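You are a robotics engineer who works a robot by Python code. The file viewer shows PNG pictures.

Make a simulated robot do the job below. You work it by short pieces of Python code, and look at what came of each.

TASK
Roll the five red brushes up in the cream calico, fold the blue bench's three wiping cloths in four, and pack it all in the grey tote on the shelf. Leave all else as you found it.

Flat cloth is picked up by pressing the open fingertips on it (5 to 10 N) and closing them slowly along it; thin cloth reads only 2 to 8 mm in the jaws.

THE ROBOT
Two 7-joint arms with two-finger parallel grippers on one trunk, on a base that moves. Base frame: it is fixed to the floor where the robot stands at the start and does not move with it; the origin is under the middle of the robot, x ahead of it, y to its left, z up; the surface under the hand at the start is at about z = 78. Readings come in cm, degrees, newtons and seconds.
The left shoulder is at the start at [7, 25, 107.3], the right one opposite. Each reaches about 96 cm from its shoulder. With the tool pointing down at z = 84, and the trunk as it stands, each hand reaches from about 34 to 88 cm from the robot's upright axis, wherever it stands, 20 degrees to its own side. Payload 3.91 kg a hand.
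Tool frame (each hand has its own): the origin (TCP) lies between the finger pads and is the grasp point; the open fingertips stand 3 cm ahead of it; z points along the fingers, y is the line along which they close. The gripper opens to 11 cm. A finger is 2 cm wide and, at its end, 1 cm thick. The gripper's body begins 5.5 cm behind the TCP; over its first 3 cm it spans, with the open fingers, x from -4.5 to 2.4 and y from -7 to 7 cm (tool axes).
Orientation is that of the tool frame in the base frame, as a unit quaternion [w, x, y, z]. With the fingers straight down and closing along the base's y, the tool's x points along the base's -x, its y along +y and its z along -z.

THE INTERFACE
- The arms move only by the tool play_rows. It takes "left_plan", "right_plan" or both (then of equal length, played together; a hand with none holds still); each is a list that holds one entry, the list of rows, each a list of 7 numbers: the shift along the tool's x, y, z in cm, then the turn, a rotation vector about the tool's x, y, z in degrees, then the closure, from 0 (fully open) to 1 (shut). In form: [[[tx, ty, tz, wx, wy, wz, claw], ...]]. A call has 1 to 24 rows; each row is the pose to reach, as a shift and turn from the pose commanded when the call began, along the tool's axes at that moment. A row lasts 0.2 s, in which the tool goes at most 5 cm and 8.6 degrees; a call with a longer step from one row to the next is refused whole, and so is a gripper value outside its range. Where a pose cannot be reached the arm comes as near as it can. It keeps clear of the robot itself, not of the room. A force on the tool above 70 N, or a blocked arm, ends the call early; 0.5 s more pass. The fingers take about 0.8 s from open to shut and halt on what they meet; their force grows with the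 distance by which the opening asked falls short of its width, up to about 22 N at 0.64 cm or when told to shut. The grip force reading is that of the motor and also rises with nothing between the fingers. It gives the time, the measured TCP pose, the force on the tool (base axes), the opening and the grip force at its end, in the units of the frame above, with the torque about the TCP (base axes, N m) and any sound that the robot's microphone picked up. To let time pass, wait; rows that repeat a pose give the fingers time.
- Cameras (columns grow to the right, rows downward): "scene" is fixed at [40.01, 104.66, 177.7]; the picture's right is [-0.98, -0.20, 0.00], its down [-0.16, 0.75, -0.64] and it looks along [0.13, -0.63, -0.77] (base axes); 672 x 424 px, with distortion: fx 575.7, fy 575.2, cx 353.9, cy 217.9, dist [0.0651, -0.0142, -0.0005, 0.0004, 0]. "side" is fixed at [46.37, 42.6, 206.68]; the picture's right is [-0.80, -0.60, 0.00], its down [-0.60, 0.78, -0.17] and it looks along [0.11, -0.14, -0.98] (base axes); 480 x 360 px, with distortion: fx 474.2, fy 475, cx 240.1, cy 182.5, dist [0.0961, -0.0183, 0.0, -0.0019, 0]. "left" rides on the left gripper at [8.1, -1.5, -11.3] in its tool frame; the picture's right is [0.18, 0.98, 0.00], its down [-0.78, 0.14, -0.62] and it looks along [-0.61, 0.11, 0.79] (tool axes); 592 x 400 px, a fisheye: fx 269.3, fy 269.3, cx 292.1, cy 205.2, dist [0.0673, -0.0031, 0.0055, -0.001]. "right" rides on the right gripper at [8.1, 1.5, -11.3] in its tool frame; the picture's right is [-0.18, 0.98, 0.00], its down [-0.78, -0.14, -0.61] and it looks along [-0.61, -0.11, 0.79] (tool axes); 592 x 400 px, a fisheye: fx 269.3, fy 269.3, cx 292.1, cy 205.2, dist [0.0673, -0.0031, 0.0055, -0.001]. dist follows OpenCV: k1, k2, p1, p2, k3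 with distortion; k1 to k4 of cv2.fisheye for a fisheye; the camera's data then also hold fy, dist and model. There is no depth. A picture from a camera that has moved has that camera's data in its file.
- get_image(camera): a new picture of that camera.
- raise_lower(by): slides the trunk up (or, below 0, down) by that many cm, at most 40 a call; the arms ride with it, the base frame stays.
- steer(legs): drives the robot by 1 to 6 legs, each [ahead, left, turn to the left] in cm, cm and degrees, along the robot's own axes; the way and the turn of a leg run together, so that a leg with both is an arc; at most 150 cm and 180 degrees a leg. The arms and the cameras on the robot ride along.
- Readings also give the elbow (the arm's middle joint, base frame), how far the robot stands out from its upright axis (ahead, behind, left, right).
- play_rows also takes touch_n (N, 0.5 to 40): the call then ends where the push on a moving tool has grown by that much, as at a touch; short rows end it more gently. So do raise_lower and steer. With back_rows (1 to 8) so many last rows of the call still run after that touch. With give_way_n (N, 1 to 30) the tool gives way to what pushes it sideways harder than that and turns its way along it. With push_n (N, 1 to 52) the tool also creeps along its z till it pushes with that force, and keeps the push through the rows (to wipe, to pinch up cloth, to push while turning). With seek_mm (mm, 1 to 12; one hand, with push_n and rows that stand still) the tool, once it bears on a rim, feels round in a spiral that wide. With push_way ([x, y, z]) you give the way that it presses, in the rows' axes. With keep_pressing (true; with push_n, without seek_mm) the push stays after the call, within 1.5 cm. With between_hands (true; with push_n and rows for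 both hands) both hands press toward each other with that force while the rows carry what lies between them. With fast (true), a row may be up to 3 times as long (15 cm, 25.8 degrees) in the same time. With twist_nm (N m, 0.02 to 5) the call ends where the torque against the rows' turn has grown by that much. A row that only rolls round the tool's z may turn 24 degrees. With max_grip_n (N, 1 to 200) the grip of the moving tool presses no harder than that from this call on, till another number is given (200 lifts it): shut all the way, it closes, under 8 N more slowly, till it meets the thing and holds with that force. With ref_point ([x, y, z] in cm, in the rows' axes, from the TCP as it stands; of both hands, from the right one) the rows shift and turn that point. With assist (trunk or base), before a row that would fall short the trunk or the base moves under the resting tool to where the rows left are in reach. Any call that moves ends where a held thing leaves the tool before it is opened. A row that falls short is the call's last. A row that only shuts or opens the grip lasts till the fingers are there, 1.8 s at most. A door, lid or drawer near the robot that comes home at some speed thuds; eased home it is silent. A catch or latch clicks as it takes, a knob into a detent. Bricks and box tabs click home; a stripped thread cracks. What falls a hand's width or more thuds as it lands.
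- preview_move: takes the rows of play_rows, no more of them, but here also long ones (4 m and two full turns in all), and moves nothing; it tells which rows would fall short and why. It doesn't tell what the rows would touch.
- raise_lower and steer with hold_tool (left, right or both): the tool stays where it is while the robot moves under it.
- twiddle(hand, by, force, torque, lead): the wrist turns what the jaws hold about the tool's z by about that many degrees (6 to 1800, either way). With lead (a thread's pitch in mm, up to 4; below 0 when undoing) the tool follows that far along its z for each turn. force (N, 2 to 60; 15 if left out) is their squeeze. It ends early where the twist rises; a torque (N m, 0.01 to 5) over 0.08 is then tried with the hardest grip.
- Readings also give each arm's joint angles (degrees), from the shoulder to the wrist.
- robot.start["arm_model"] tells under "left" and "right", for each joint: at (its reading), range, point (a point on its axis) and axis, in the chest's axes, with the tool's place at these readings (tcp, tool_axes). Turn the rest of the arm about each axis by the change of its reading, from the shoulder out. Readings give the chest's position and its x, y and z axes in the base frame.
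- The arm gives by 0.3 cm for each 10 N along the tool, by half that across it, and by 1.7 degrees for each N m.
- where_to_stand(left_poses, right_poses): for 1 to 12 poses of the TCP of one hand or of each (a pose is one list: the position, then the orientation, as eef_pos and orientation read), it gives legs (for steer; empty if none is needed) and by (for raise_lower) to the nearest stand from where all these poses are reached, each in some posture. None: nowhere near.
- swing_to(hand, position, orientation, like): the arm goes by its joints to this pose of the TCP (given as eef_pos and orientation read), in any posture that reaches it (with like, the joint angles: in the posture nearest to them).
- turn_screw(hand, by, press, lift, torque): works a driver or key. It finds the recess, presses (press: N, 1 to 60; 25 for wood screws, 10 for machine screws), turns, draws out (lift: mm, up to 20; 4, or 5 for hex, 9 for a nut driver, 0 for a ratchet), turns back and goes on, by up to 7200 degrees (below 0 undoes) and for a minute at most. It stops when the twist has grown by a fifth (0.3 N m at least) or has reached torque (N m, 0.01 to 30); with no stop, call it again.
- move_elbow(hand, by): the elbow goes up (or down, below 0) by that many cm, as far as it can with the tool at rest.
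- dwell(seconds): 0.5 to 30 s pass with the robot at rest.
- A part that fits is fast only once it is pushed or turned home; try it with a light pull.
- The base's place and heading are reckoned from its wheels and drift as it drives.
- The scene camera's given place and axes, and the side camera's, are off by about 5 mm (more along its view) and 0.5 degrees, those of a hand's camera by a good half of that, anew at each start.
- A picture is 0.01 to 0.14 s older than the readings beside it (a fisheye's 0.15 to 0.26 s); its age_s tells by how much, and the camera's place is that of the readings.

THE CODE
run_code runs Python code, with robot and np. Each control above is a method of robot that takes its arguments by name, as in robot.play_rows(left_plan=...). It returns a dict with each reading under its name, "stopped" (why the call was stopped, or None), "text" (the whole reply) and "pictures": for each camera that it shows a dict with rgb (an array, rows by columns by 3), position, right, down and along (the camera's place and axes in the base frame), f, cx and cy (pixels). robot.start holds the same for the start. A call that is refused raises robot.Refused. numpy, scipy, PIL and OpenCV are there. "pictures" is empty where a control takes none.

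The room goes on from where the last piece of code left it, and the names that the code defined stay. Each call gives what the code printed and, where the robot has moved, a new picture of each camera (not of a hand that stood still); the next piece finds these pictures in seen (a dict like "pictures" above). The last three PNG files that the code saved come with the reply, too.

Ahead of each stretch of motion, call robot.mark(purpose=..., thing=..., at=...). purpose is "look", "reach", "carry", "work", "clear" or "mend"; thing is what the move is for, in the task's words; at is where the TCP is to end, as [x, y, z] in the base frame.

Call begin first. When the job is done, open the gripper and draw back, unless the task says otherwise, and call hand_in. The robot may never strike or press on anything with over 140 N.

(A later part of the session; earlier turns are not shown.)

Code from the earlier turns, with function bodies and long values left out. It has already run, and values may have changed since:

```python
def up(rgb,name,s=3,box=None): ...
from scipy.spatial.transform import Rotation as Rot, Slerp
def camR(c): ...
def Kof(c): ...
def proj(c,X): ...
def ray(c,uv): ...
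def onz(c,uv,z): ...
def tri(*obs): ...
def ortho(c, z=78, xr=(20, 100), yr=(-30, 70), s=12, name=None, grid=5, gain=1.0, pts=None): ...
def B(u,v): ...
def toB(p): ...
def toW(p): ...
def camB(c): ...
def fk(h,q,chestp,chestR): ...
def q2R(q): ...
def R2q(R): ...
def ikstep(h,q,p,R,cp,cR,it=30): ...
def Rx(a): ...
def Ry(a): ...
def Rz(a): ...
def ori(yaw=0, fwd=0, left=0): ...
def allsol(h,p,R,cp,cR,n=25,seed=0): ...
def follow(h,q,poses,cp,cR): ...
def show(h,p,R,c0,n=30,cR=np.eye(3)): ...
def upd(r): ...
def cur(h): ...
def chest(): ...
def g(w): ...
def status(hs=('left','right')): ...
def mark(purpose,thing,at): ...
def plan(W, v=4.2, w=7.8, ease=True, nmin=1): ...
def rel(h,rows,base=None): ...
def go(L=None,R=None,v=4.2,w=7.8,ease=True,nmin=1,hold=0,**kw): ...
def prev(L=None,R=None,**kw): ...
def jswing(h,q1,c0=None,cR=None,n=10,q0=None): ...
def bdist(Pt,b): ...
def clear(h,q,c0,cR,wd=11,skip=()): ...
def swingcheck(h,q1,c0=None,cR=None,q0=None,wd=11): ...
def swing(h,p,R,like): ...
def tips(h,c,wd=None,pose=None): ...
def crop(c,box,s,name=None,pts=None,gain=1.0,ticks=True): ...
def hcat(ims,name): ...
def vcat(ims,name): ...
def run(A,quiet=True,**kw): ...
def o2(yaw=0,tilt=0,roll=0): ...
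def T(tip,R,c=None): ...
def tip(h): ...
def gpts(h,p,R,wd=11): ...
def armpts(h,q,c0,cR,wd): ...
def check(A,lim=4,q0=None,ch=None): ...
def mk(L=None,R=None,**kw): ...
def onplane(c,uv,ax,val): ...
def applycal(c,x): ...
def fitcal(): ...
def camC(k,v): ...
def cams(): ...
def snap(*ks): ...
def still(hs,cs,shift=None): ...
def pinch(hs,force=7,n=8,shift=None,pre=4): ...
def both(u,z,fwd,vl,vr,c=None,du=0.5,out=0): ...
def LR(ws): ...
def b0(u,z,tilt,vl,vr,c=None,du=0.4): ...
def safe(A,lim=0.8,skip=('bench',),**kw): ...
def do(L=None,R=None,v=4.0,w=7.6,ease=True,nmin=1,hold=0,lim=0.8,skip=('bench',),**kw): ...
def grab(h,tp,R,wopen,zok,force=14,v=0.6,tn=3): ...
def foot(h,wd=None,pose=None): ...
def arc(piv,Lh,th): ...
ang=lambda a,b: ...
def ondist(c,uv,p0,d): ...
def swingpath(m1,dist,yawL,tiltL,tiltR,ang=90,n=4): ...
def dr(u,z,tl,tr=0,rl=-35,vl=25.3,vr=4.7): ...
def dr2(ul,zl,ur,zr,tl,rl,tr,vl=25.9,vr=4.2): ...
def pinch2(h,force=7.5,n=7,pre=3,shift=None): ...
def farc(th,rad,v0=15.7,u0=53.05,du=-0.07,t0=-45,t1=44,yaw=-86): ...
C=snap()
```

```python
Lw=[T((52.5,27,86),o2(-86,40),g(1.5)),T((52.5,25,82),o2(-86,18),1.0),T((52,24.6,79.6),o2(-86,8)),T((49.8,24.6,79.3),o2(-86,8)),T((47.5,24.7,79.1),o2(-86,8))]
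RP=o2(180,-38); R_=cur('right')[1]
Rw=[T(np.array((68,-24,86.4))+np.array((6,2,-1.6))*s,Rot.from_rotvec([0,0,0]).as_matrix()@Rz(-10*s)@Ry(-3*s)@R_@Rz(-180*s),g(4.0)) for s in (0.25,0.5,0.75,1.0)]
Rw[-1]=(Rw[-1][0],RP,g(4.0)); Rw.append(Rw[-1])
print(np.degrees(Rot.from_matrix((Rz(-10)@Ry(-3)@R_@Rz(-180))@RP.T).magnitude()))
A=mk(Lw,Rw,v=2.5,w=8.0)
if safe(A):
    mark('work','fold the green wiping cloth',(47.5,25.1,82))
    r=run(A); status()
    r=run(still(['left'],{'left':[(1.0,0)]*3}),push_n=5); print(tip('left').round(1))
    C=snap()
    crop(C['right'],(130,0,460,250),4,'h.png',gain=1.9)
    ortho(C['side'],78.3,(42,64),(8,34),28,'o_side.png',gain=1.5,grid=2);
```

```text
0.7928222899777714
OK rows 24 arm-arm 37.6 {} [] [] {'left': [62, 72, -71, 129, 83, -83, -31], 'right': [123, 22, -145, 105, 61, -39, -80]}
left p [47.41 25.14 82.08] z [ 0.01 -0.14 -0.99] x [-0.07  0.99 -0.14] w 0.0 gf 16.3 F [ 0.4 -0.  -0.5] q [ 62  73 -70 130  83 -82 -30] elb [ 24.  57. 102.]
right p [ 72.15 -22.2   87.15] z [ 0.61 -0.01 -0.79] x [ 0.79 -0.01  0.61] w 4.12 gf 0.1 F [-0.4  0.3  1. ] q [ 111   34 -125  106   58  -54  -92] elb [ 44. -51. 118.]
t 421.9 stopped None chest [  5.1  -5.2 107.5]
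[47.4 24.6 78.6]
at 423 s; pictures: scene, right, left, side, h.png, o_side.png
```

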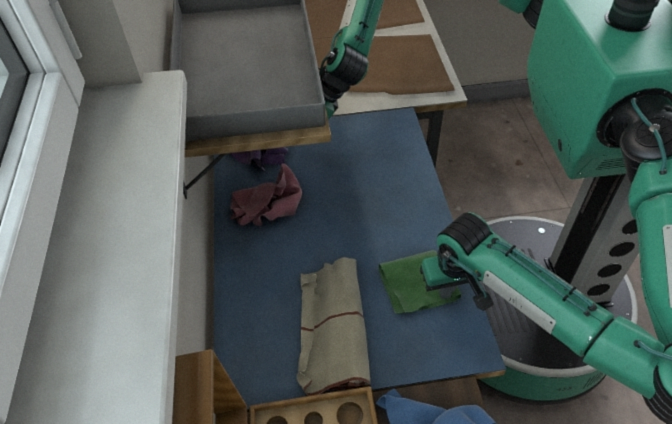

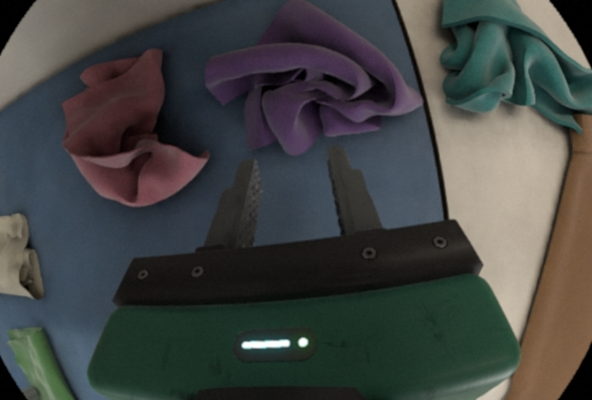

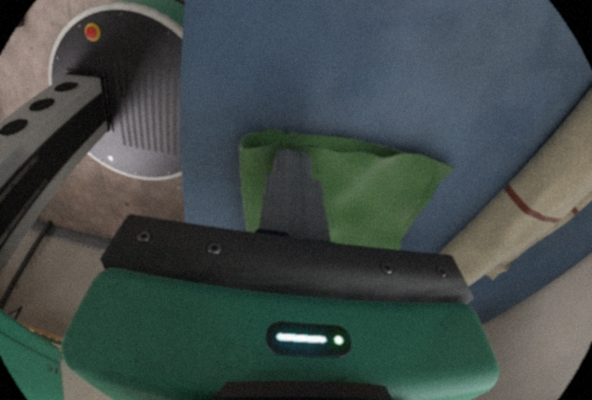

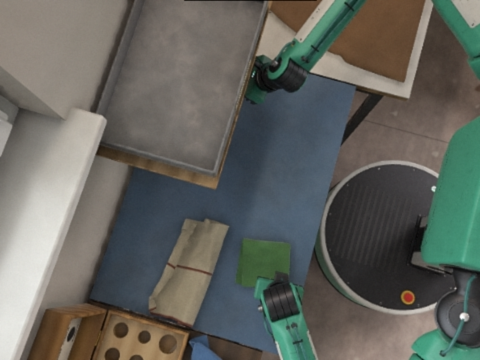

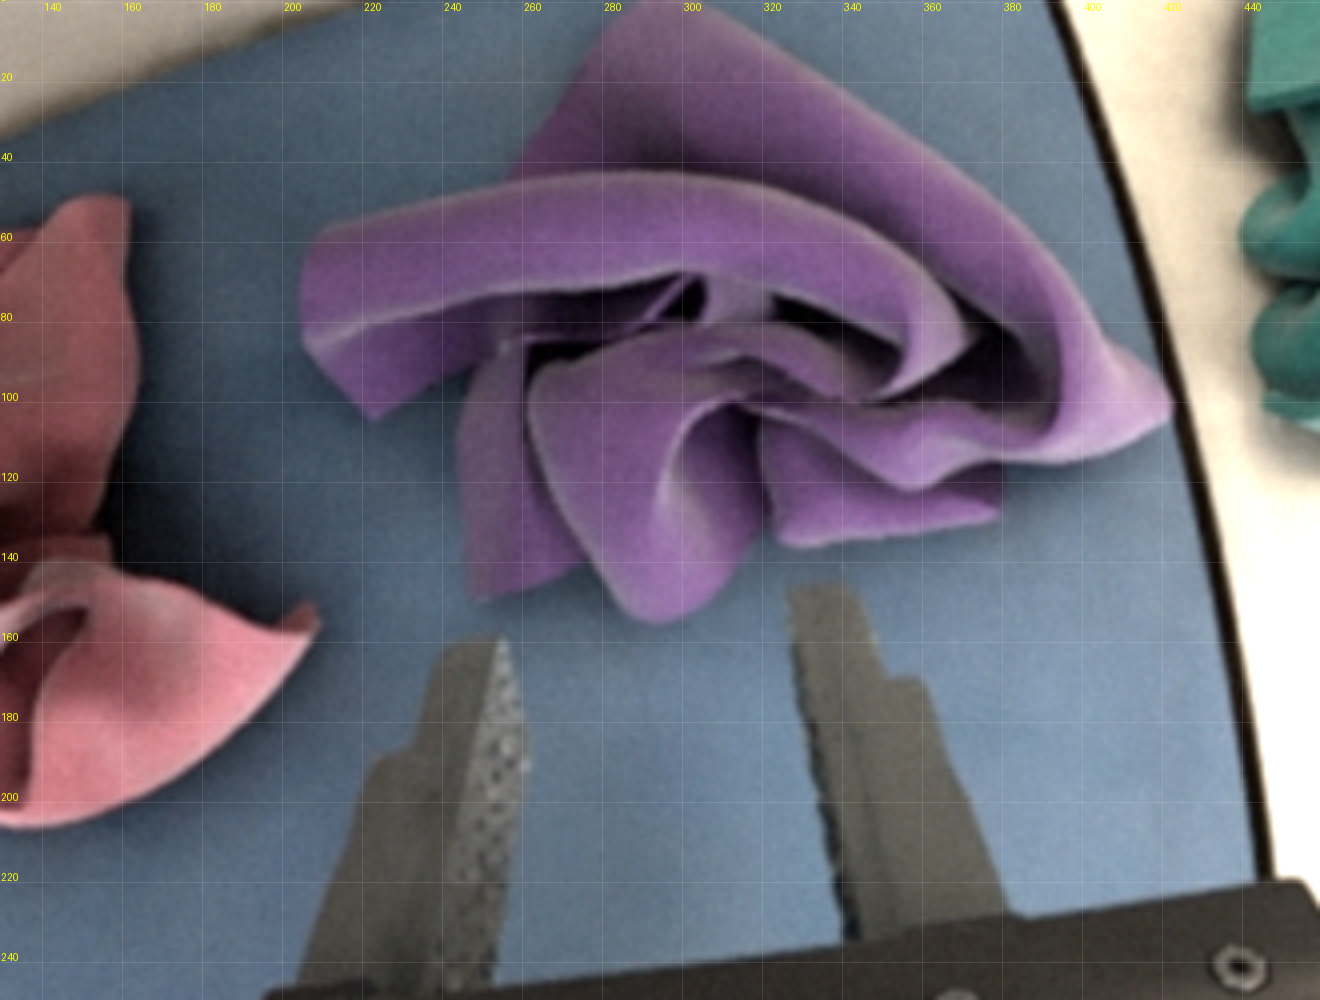

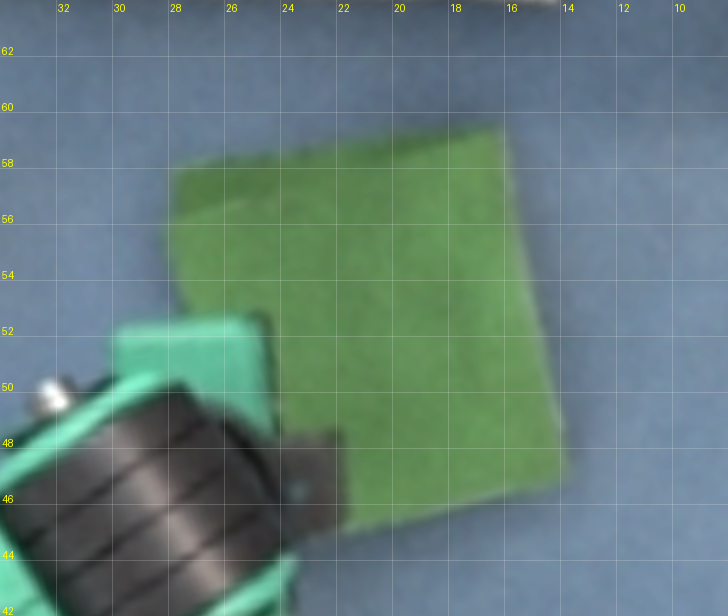

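```python
print([onz(C['right'],p,78.4).round(1).tolist() for p in [(247,149),(244,112),(249,95),(272,141),(222,103),(422,100)]])
print(tri((C['right'],(247,149)),(C['scene'],(284,164))),tri((C['right'],(222,103)),(C['scene'],(264,170))))
ortho(C['right'],78.4,(70,94),(-36,6),30,'g.png',gain=1.9,grid=2);
```

```text
[[77.2, -17.9, 78.4], [80.6, -18.1, 78.4], [82.2, -18.7, 78.4], [77.5, -20.2, 78.4], [82.0, -16.1, 78.4], [79.2, -33.9, 78.4]]
(array([ 77.12, -17.86,  78.2 ]), [0.11, 0.11]) (array([ 81.92, -16.14,  78.51]), [0.02, 0.02])
at 423 s; pictures: g.png
```

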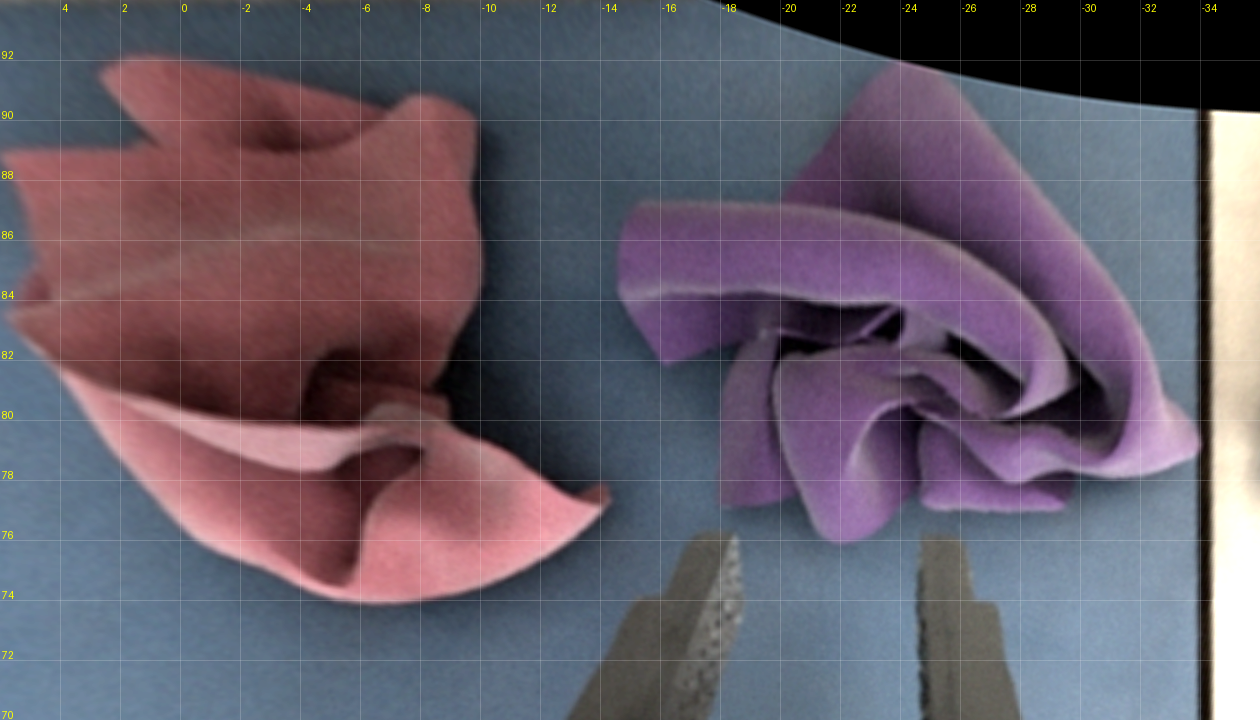

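```python
mark('reach','purple wiping cloth',(79.5,-18.3,83.6))
r=upd(robot.move_elbow(hand='right',by=-15)); status(['right'])
RP=o2(90,3)
Lw=[T((47.5,24.4,82),o2(-86,10),g(1.0)),T((49,17,90),o2(-88,45),g(2.8)),T((50,9,96),o2(-88,72))]
Rw=[T((76.5,-20,84),o2(150,-28),g(3.2)),T((78.8,-18.4,82.8),o2(115,-10)),T((79.5,-18.1,80.8),RP)]
A=mk(Lw,Rw,v=3.5,w=7.8)
if safe(A):
    r=run(A); status()
    C=snap()
    crop(C['right'],(150,40,450,260),4,'h.png',gain=1.9,pts=proj(C['right'],foot('right')-[0,0,2.4]))
    ortho(C['side'],78.3,(42,64),(8,34),28,'o_side.png',gain=1.5,grid=2);
```

```text
right p [ 72.18 -22.23  87.16] z [ 0.62 -0.   -0.79] x [ 0.79 -0.    0.62] w 4.12 gf 0.1 F [-0.7 -0.5  0.8] q [  84   41  -90  106   48  -73 -108] elb [ 43. -55. 104.]
t 424.2 stopped None chest [  5.1  -5.2 107.6]
NOT OK rows 14 arm-arm 33.4 {('right', 'shelf'): (-0.7, 8, 30), ('right', 'tote'): (1.9, 8, 30), ('right', 'brR1'): (1.1, 13, 30), ('right', 'brR2'): (0.7, 13, 32)} [] [] {'left': [53, 71, -56, 125, 138, -44, -62], 'right': [78, 18, -72, 59, 75, -94, -51]}
at 424 s; pictures: scene, side
```

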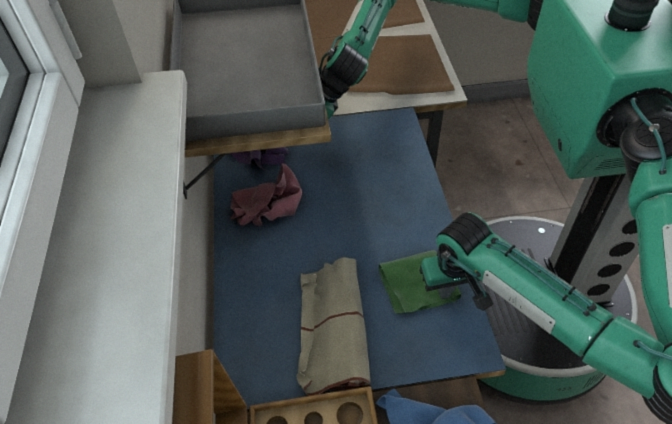

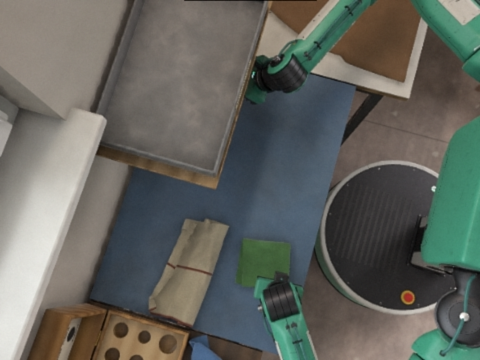

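```python
RP=o2(90,1)
Rw=[T((72.5,-19.5,82),o2(150,-28),g(3.2)),T((72.5,-18.0,80.2),o2(110,-8)),T((76,-17.9,79.9),RP),T((79.5,-18.0,79.9),RP)]
A=mk(Lw,Rw,v=3.0,w=7.8)
if safe(A):
    r=run(A); status()
    C=snap()
    crop(C['right'],(150,40,450,260),4,'h.png',gain=1.9,pts=proj(C['right'],foot('right')-[0,0,1.5]))
    ortho(C['side'],78.3,(42,64),(8,34),28,'o_side.png',gain=1.5,grid=2);
```

```text
OK rows 16 arm-arm 30.1 {('right', 'shelf'): (1.8, 9, 30), ('right', 'brR1'): (1.9, 15, 30), ('right', 'brR2'): (1.7, 15, 32)} [] [] {'left': [53, 71, -56, 125, 137, -44, -62], 'right': [77, 17, -73, 58, 73, -94, -51]}
left p [49.87 11.85 96.94] z [ 0.03 -0.95 -0.31] x [-0.01  0.31 -0.95] w 2.67 gf 0.0 F [0.6 0.3 0.2] q [ 53  71 -55 126 136 -44 -61] elb [ 24.  57. 100.]
right p [ 79.45 -18.01  82.93] z [-0.    0.02 -1.  ] x [-0.   -1.   -0.02] w 3.32 gf 0.1 F [0.4 0.2 0.5] q [ 77  17 -72  60  73 -95 -50] elb [ 49. -41.  99.]
t 427.9 stopped None chest [  5.1  -5.1 107.4]
at 428 s; pictures: scene, right, left, side, h.png, o_side.png
```

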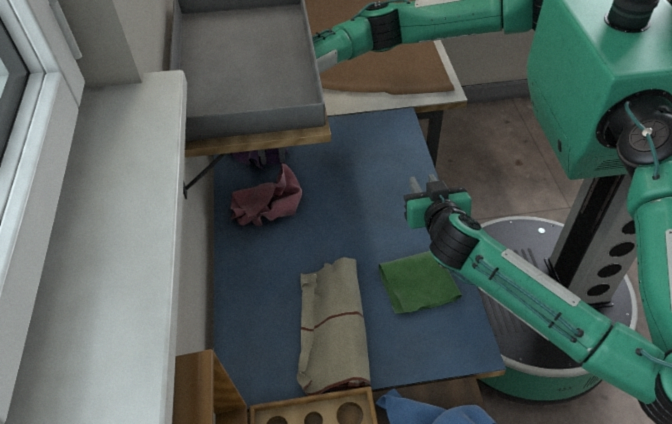

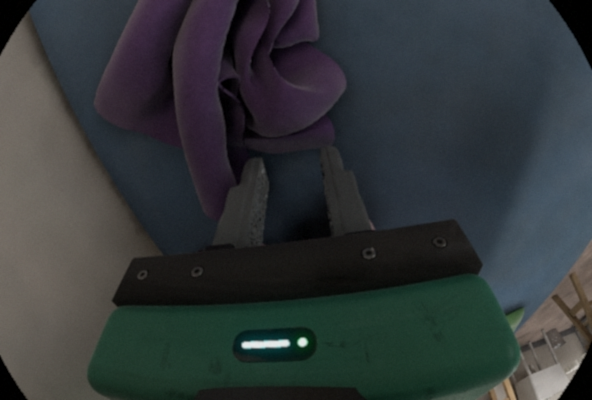

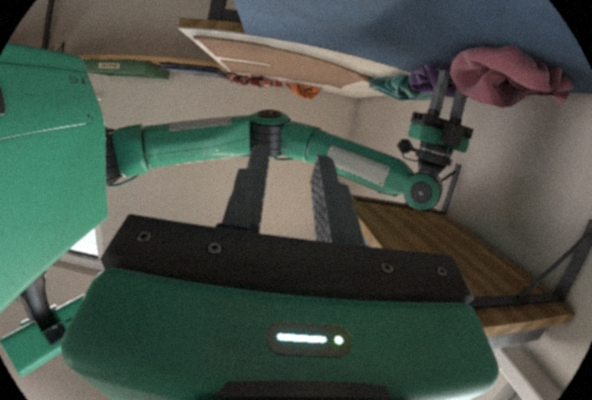

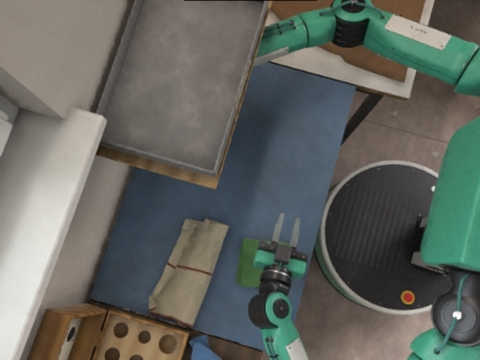

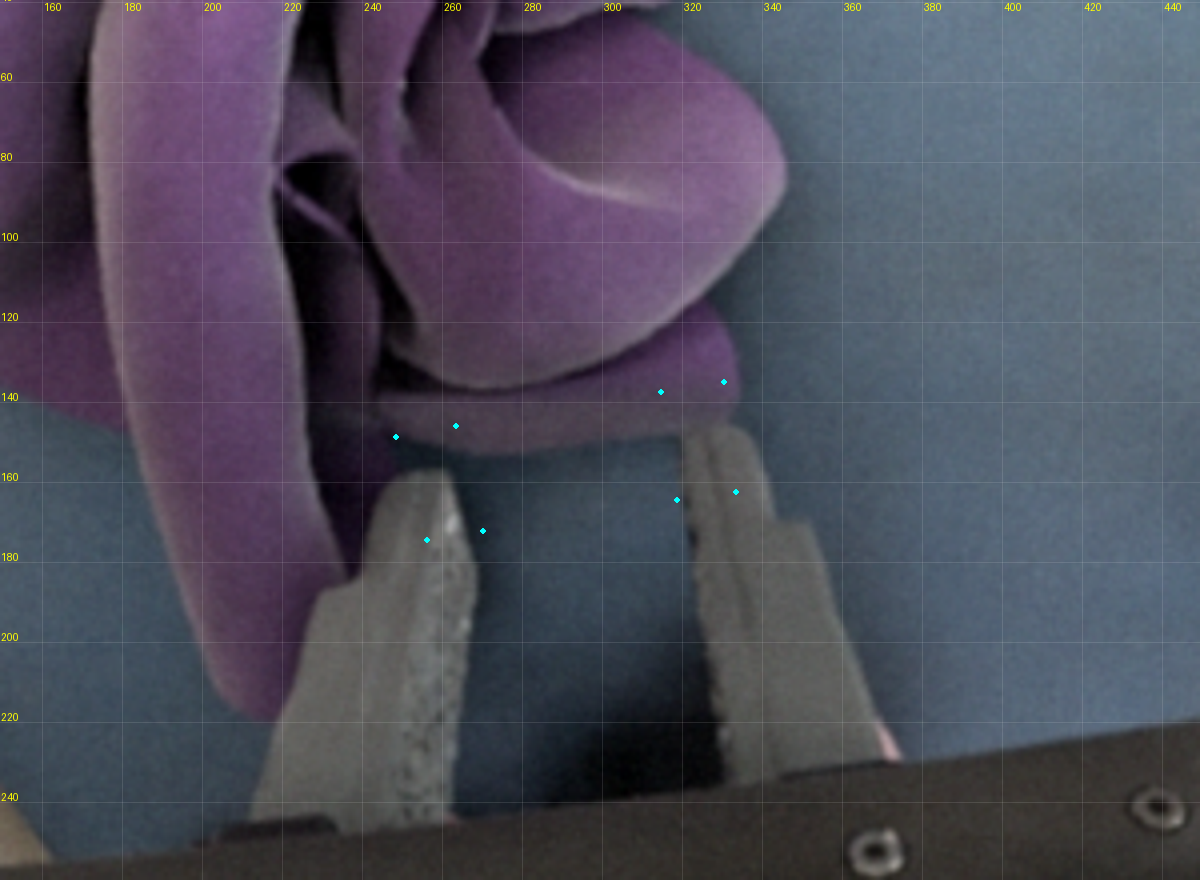

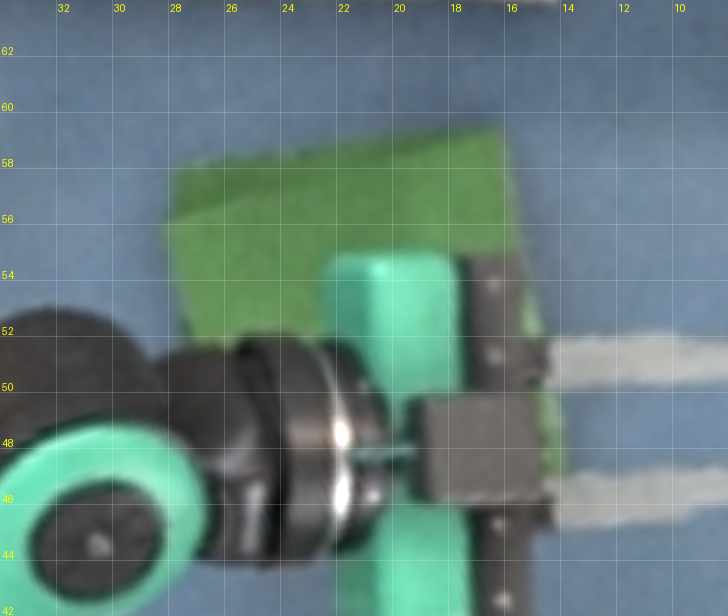

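```python
r=go(None,[T((79.3,-18.65,79.6),RP),T((79.3,-18.7,78.7),RP)],v=0.7,touch_n=3,ease=False); print(tip('right').round(2),r['stopped'])
mark('work','purple wiping cloth',(79.3,-18.7,81.3))
r=pinch2('right',n=6); status(['right'])
C=snap('right','left')
crop(C['right'],(150,40,450,260),4,'h.png',gain=1.9);
```

```text
[ 79.33 -18.69  78.71] None
right p [ 79.36 -18.68  81.33] z [ 0.01  0.01 -1.  ] x [ 0.01 -1.   -0.01] w 0.23 gf 22.1 F [-0.1  0.5  5.1] q [ 76  18 -72  60  72 -94 -51] elb [ 49. -41.  98.]
t 433.0 stopped None chest [  5.   -5.1 107.4]
at 433 s; pictures: scene, right, side, h.png
```

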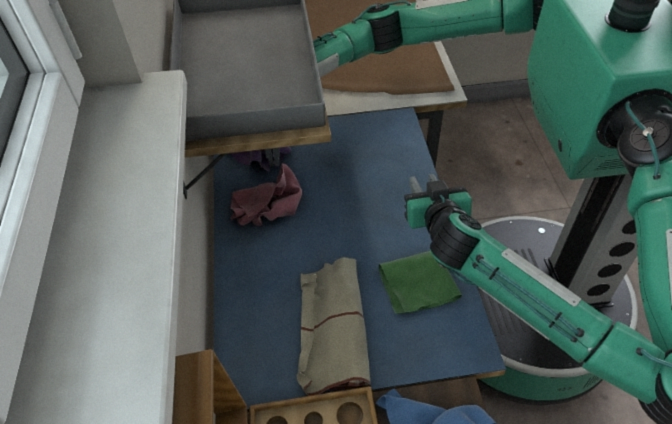

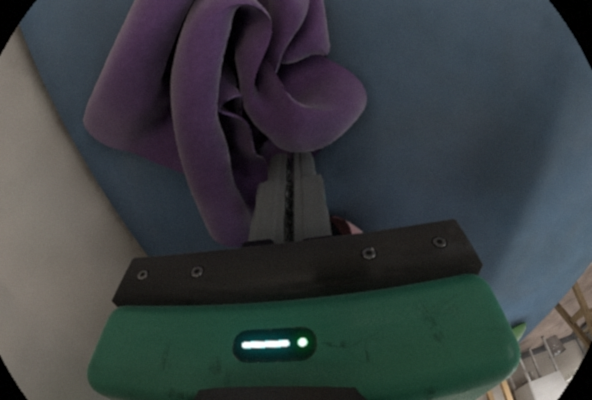

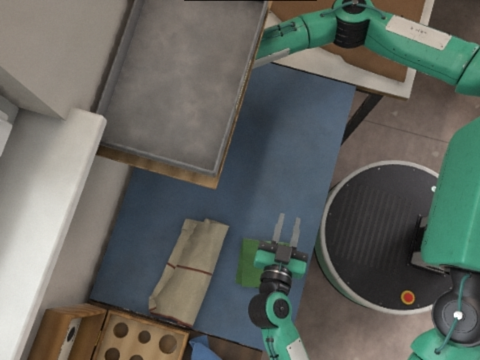

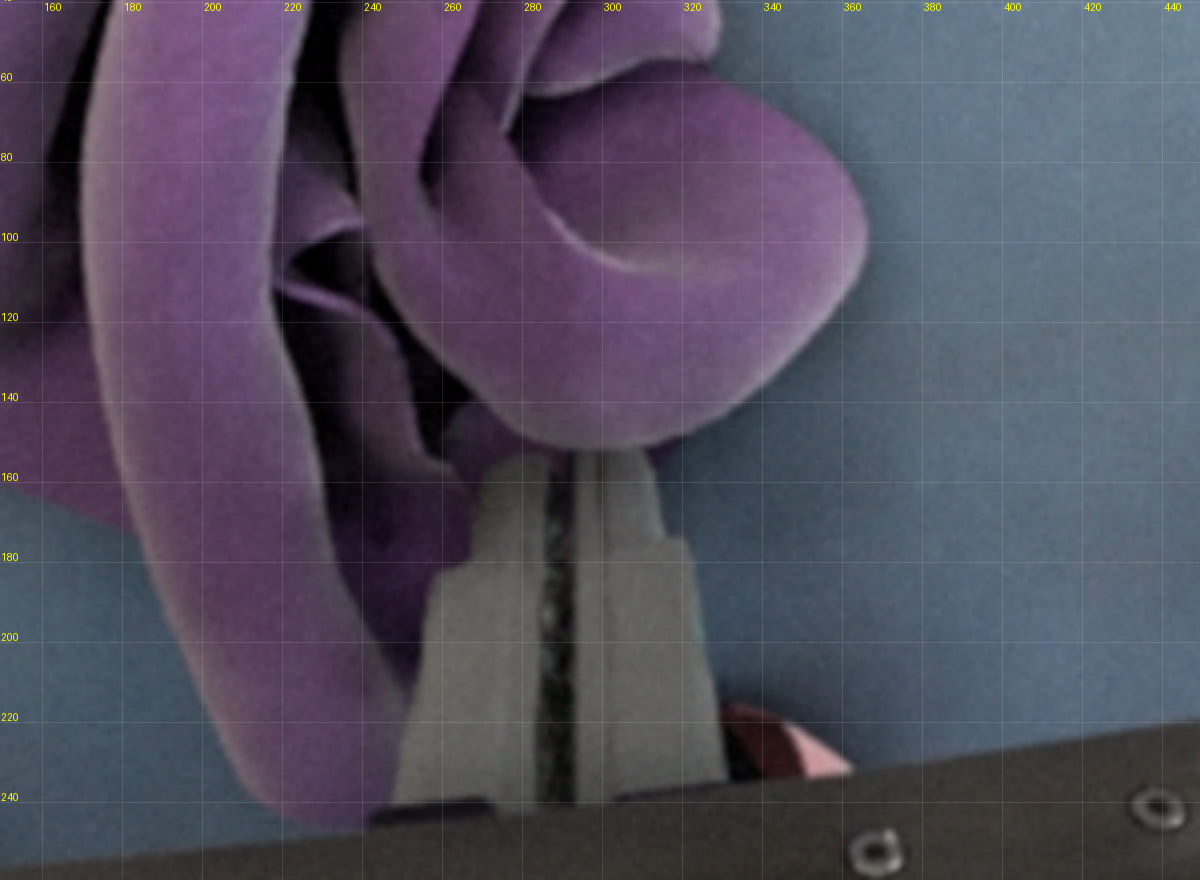

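```python
Rw=[T((77,-19.5,79.9),RP),T((68,-21.5,80.3),RP),T((58,-21,81.5),RP),T((53,-19,92),o2(90,0)),T((52,-17,116),o2(90,0))]
Lw=[T((50,9,96),o2(-88,72))]*4+[T((50,2,96.5),o2(-88,76))]
A=mk(Lw,Rw,v=[2.5,3.5,3.8,4,4],w=7.8)
if safe(A):
    mark('carry','purple wiping cloth',(52,-17,119))
    r=run(A); status()
    r=upd(robot.dwell(seconds=0.5))
    C=snap()
    hcat([crop(C['left'],(180,0,420,250),3.2,gain=1.7),crop(C['right'],(190,30,400,230),3.6,gain=1.5)],'h.png')
    hcat([crop(C['scene'],(335,0,455,180),5,gain=1.9),crop(C['side'],(260,50,360,170),7,gain=1.9)],'sc.png')
```

```text
OK rows 17 arm-arm 23.7 {('right', 'shelf'): (1.4, 4, 30), ('right', 'brR1'): (1.8, 0, 30), ('right', 'brR2'): (1.0, 1, 30)} [] [] {'left': [56, 62, -60, 127, 129, -35, -53], 'right': [112, 31, -71, 100, 117, -115, -11]}
left p [49.91  4.81 97.19] z [ 0.03 -0.97 -0.24] x [-0.01  0.24 -0.97] w 2.67 gf 0.0 F [ 0.3  1.1 -0.3] q [ 57  62 -61 128 128 -35 -52] elb [29. 54. 97.]
right p [ 52.05 -17.18 118.8 ] z [-0.    0.01 -1.  ] x [-0.   -1.   -0.01] w 0.23 gf 22.1 F [ 0.1 -0.3  0. ] q [ 125   34  -87  101  124 -105  -17] elb [ 40. -51. 127.]
t 437.0 stopped None chest [  5.   -5.2 107.5]
at 440 s; pictures: scene, right, left, side, h.png, sc.png
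```

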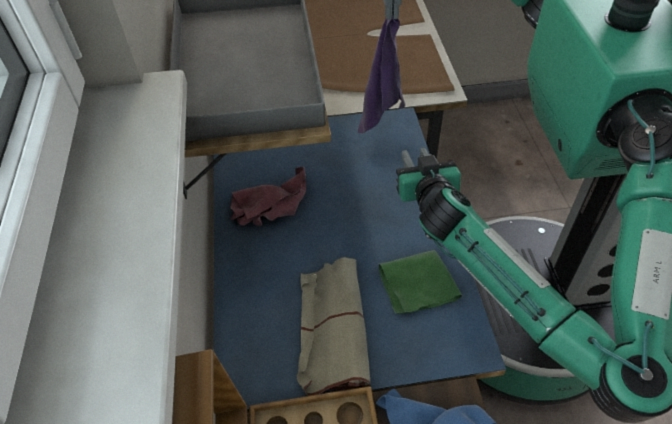

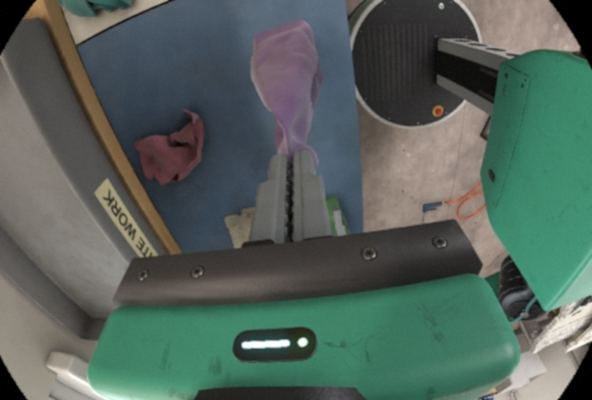

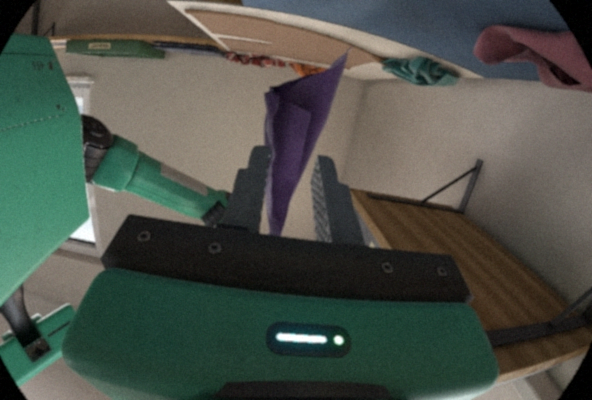

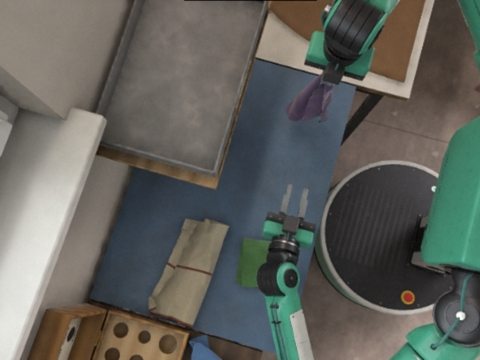

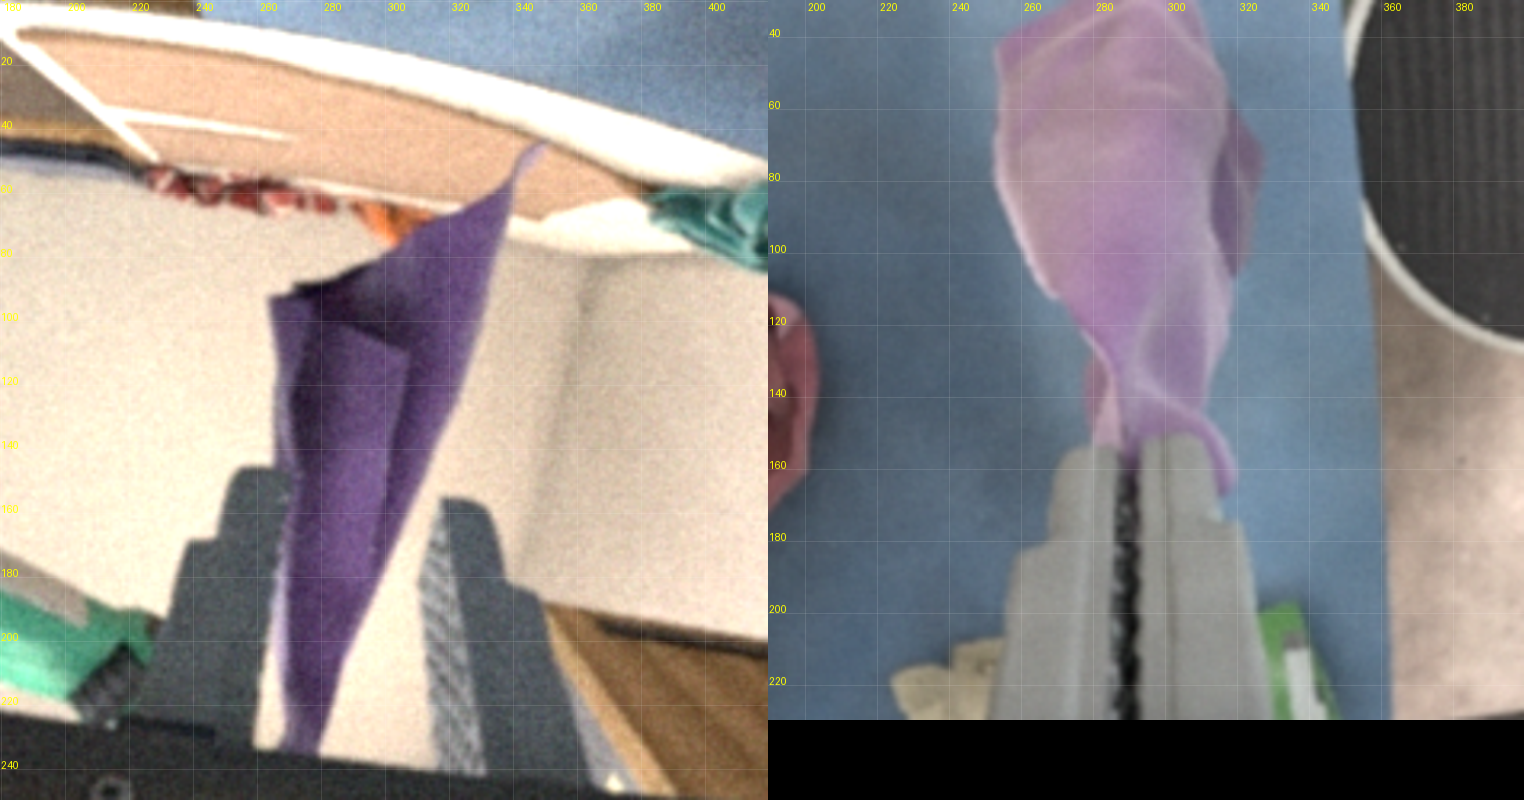

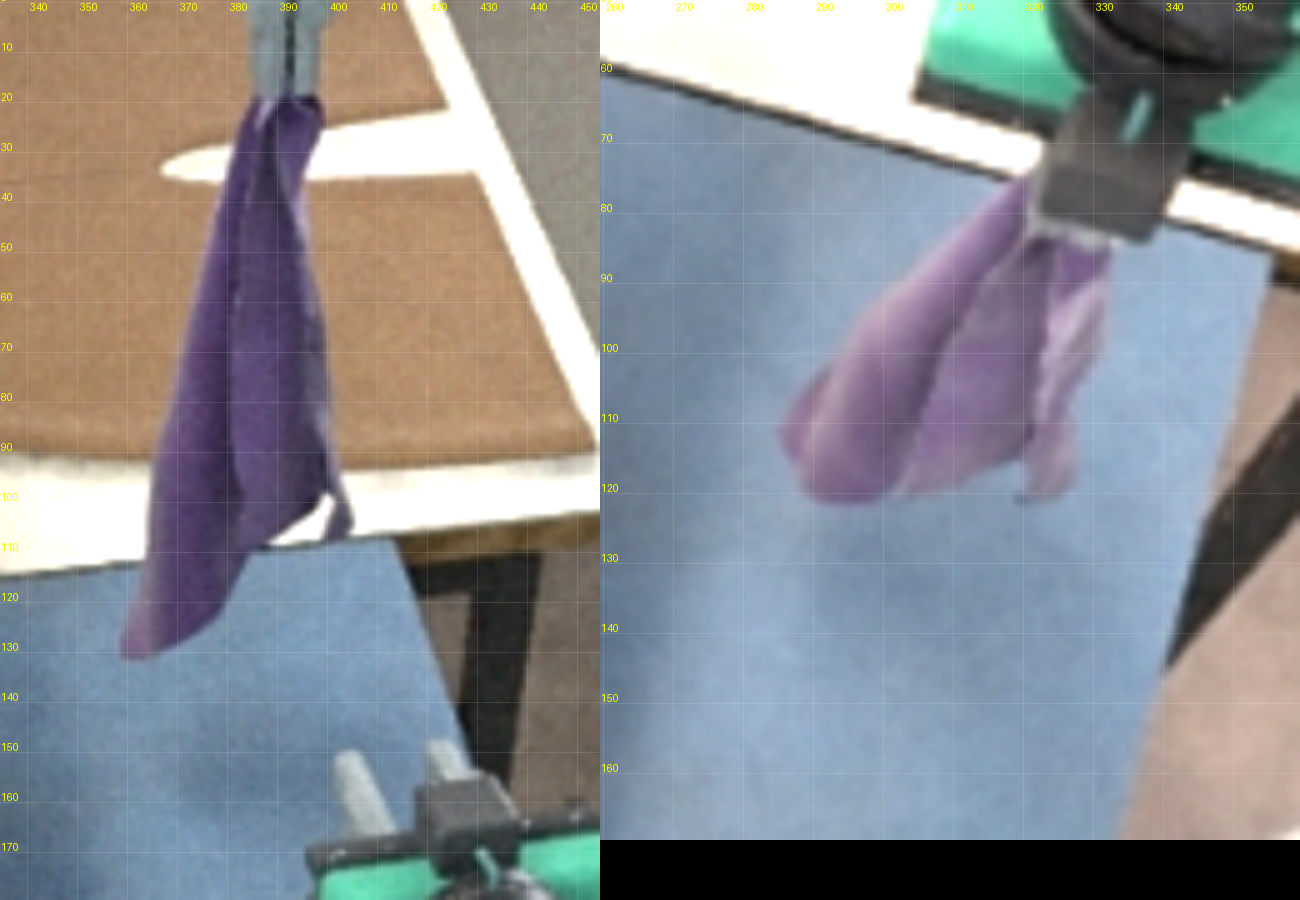

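```python
C=snap()
print('Qa',tri((C['left'],(264,92)),(C['scene'],(398,108))),tri((C['left'],(264,92)),(C['side'],(319,121))),tri((C['left'],(264,92)),(C['scene'],(403,105))),tri((C['left'],(264,92)),(C['side'],(326,119))))
print('Qb',tri((C['left'],(307,109)),(C['side'],(302,120))))
print('low',tri((C['left'],(350,44)),(C['scene'],(360,130))))
hcat([crop(C['left'],(245,70,325,160),9,gain=2.2),crop(C['scene'],(375,70,415,120),14,gain=2.2)],'h.png')
hcat([crop(C['right'],(290,40,340,130),8,gain=1.8),crop(C['side'],(295,90,340,130),16,gain=1.9)],'sc.png');
```

```text
Qa (array([ 48.28, -17.9 ,  92.32]), [1.12, 1.12]) (array([ 48.45, -16.4 ,  92.48]), [1.23, 1.23]) (array([ 47.65, -18.43,  92.48]), [0.48, 0.48]) (array([ 47.68, -17.39,  92.54]), [0.48, 0.48])
Qb (array([ 53.24, -15.1 ,  93.64]), [0.62, 0.62])
low (array([ 57.71, -21.27,  83.64]), [0.01, 0.01])
at 441 s; pictures: h.png, sc.png
```

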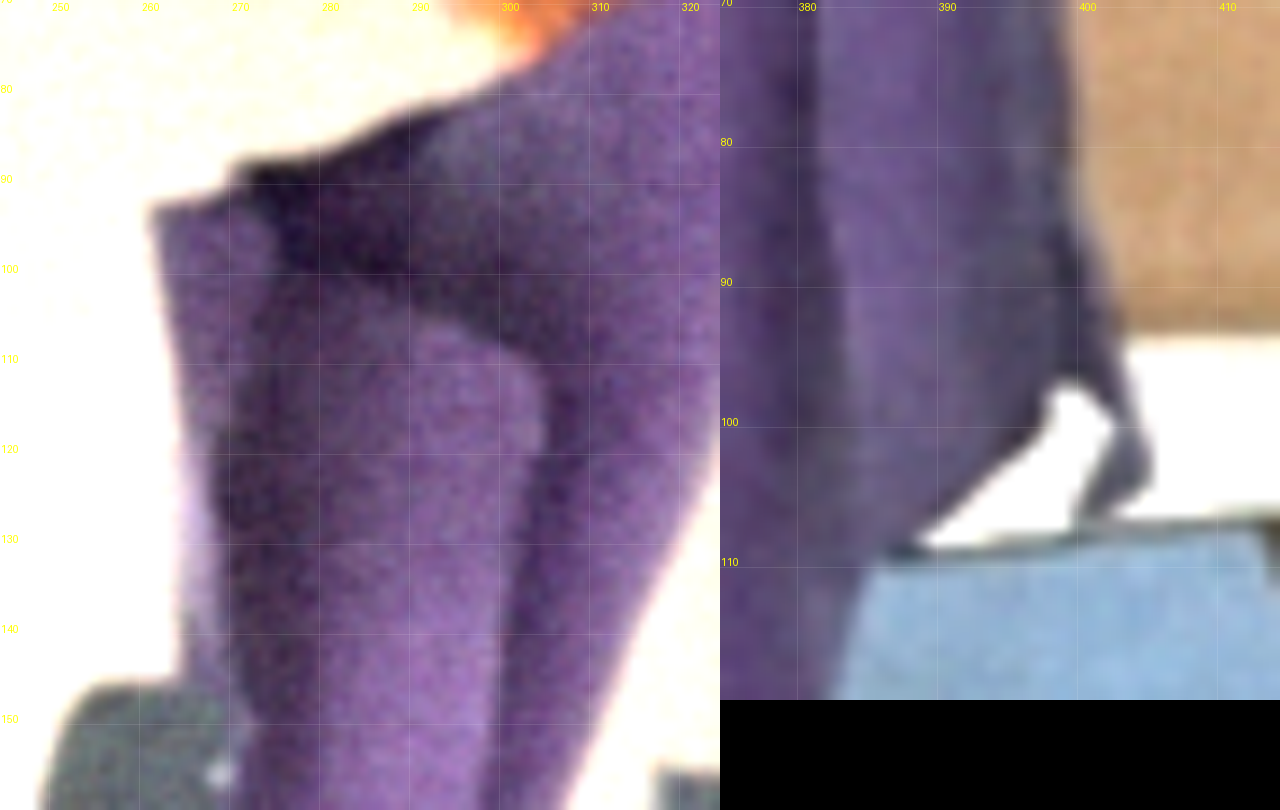

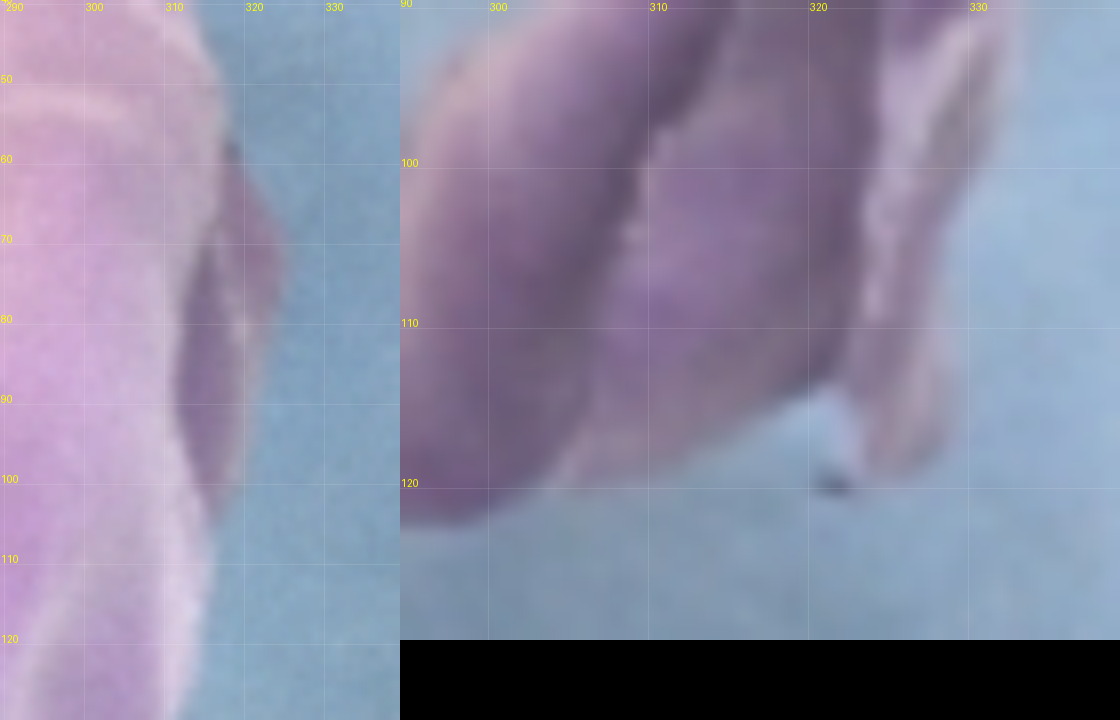

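```python
RD=o2(-90,80)
mark('reach','purple wiping cloth',(51.2,-6,95.8))
r=do([T((51.2,-9,95.3),RD,g(2.8))],[T((52,-17,116),o2(141,0))],v=2,w=6)
r=upd(robot.dwell(seconds=0.7)); status()
C=snap()
hcat([crop(C['left'],(220,60,380,220),4.6,gain=2.0),crop(C['right'],(220,10,380,170),4.6,gain=1.5)],'h.png')
hcat([crop(C['scene'],(355,50,435,150),8,gain=1.9),crop(C['side'],(280,80,350,160),10,gain=1.9)],'sc.png');
```

```text
OK rows 10 arm-arm 20.8 {} [] [] {'left': [61, 46, -70, 122, 117, -26, -45], 'right': [119, 32, -80, 100, 121, -109, -65]}
left p [51.19 -6.04 95.74] z [ 0.   -0.98 -0.17] x [ 0.    0.17 -0.98] w 2.67 gf 0.2 F [0.  0.3 0.3] q [ 61  46 -70 123 116 -26 -44] elb [38. 47. 94.]
right p [ 52.09 -16.97 119.01] z [-0. -0. -1.] x [ 0.77 -0.64 -0.  ] w 0.23 gf 21.4 F [ 0.2 -0.1  0. ] q [ 125   33  -87  101  124 -105  -68] elb [ 40. -50. 128.]
t 444.7 stopped None chest [  5.1  -5.2 107.5]
at 446 s; pictures: scene, right, left, side, h.png, sc.png
```

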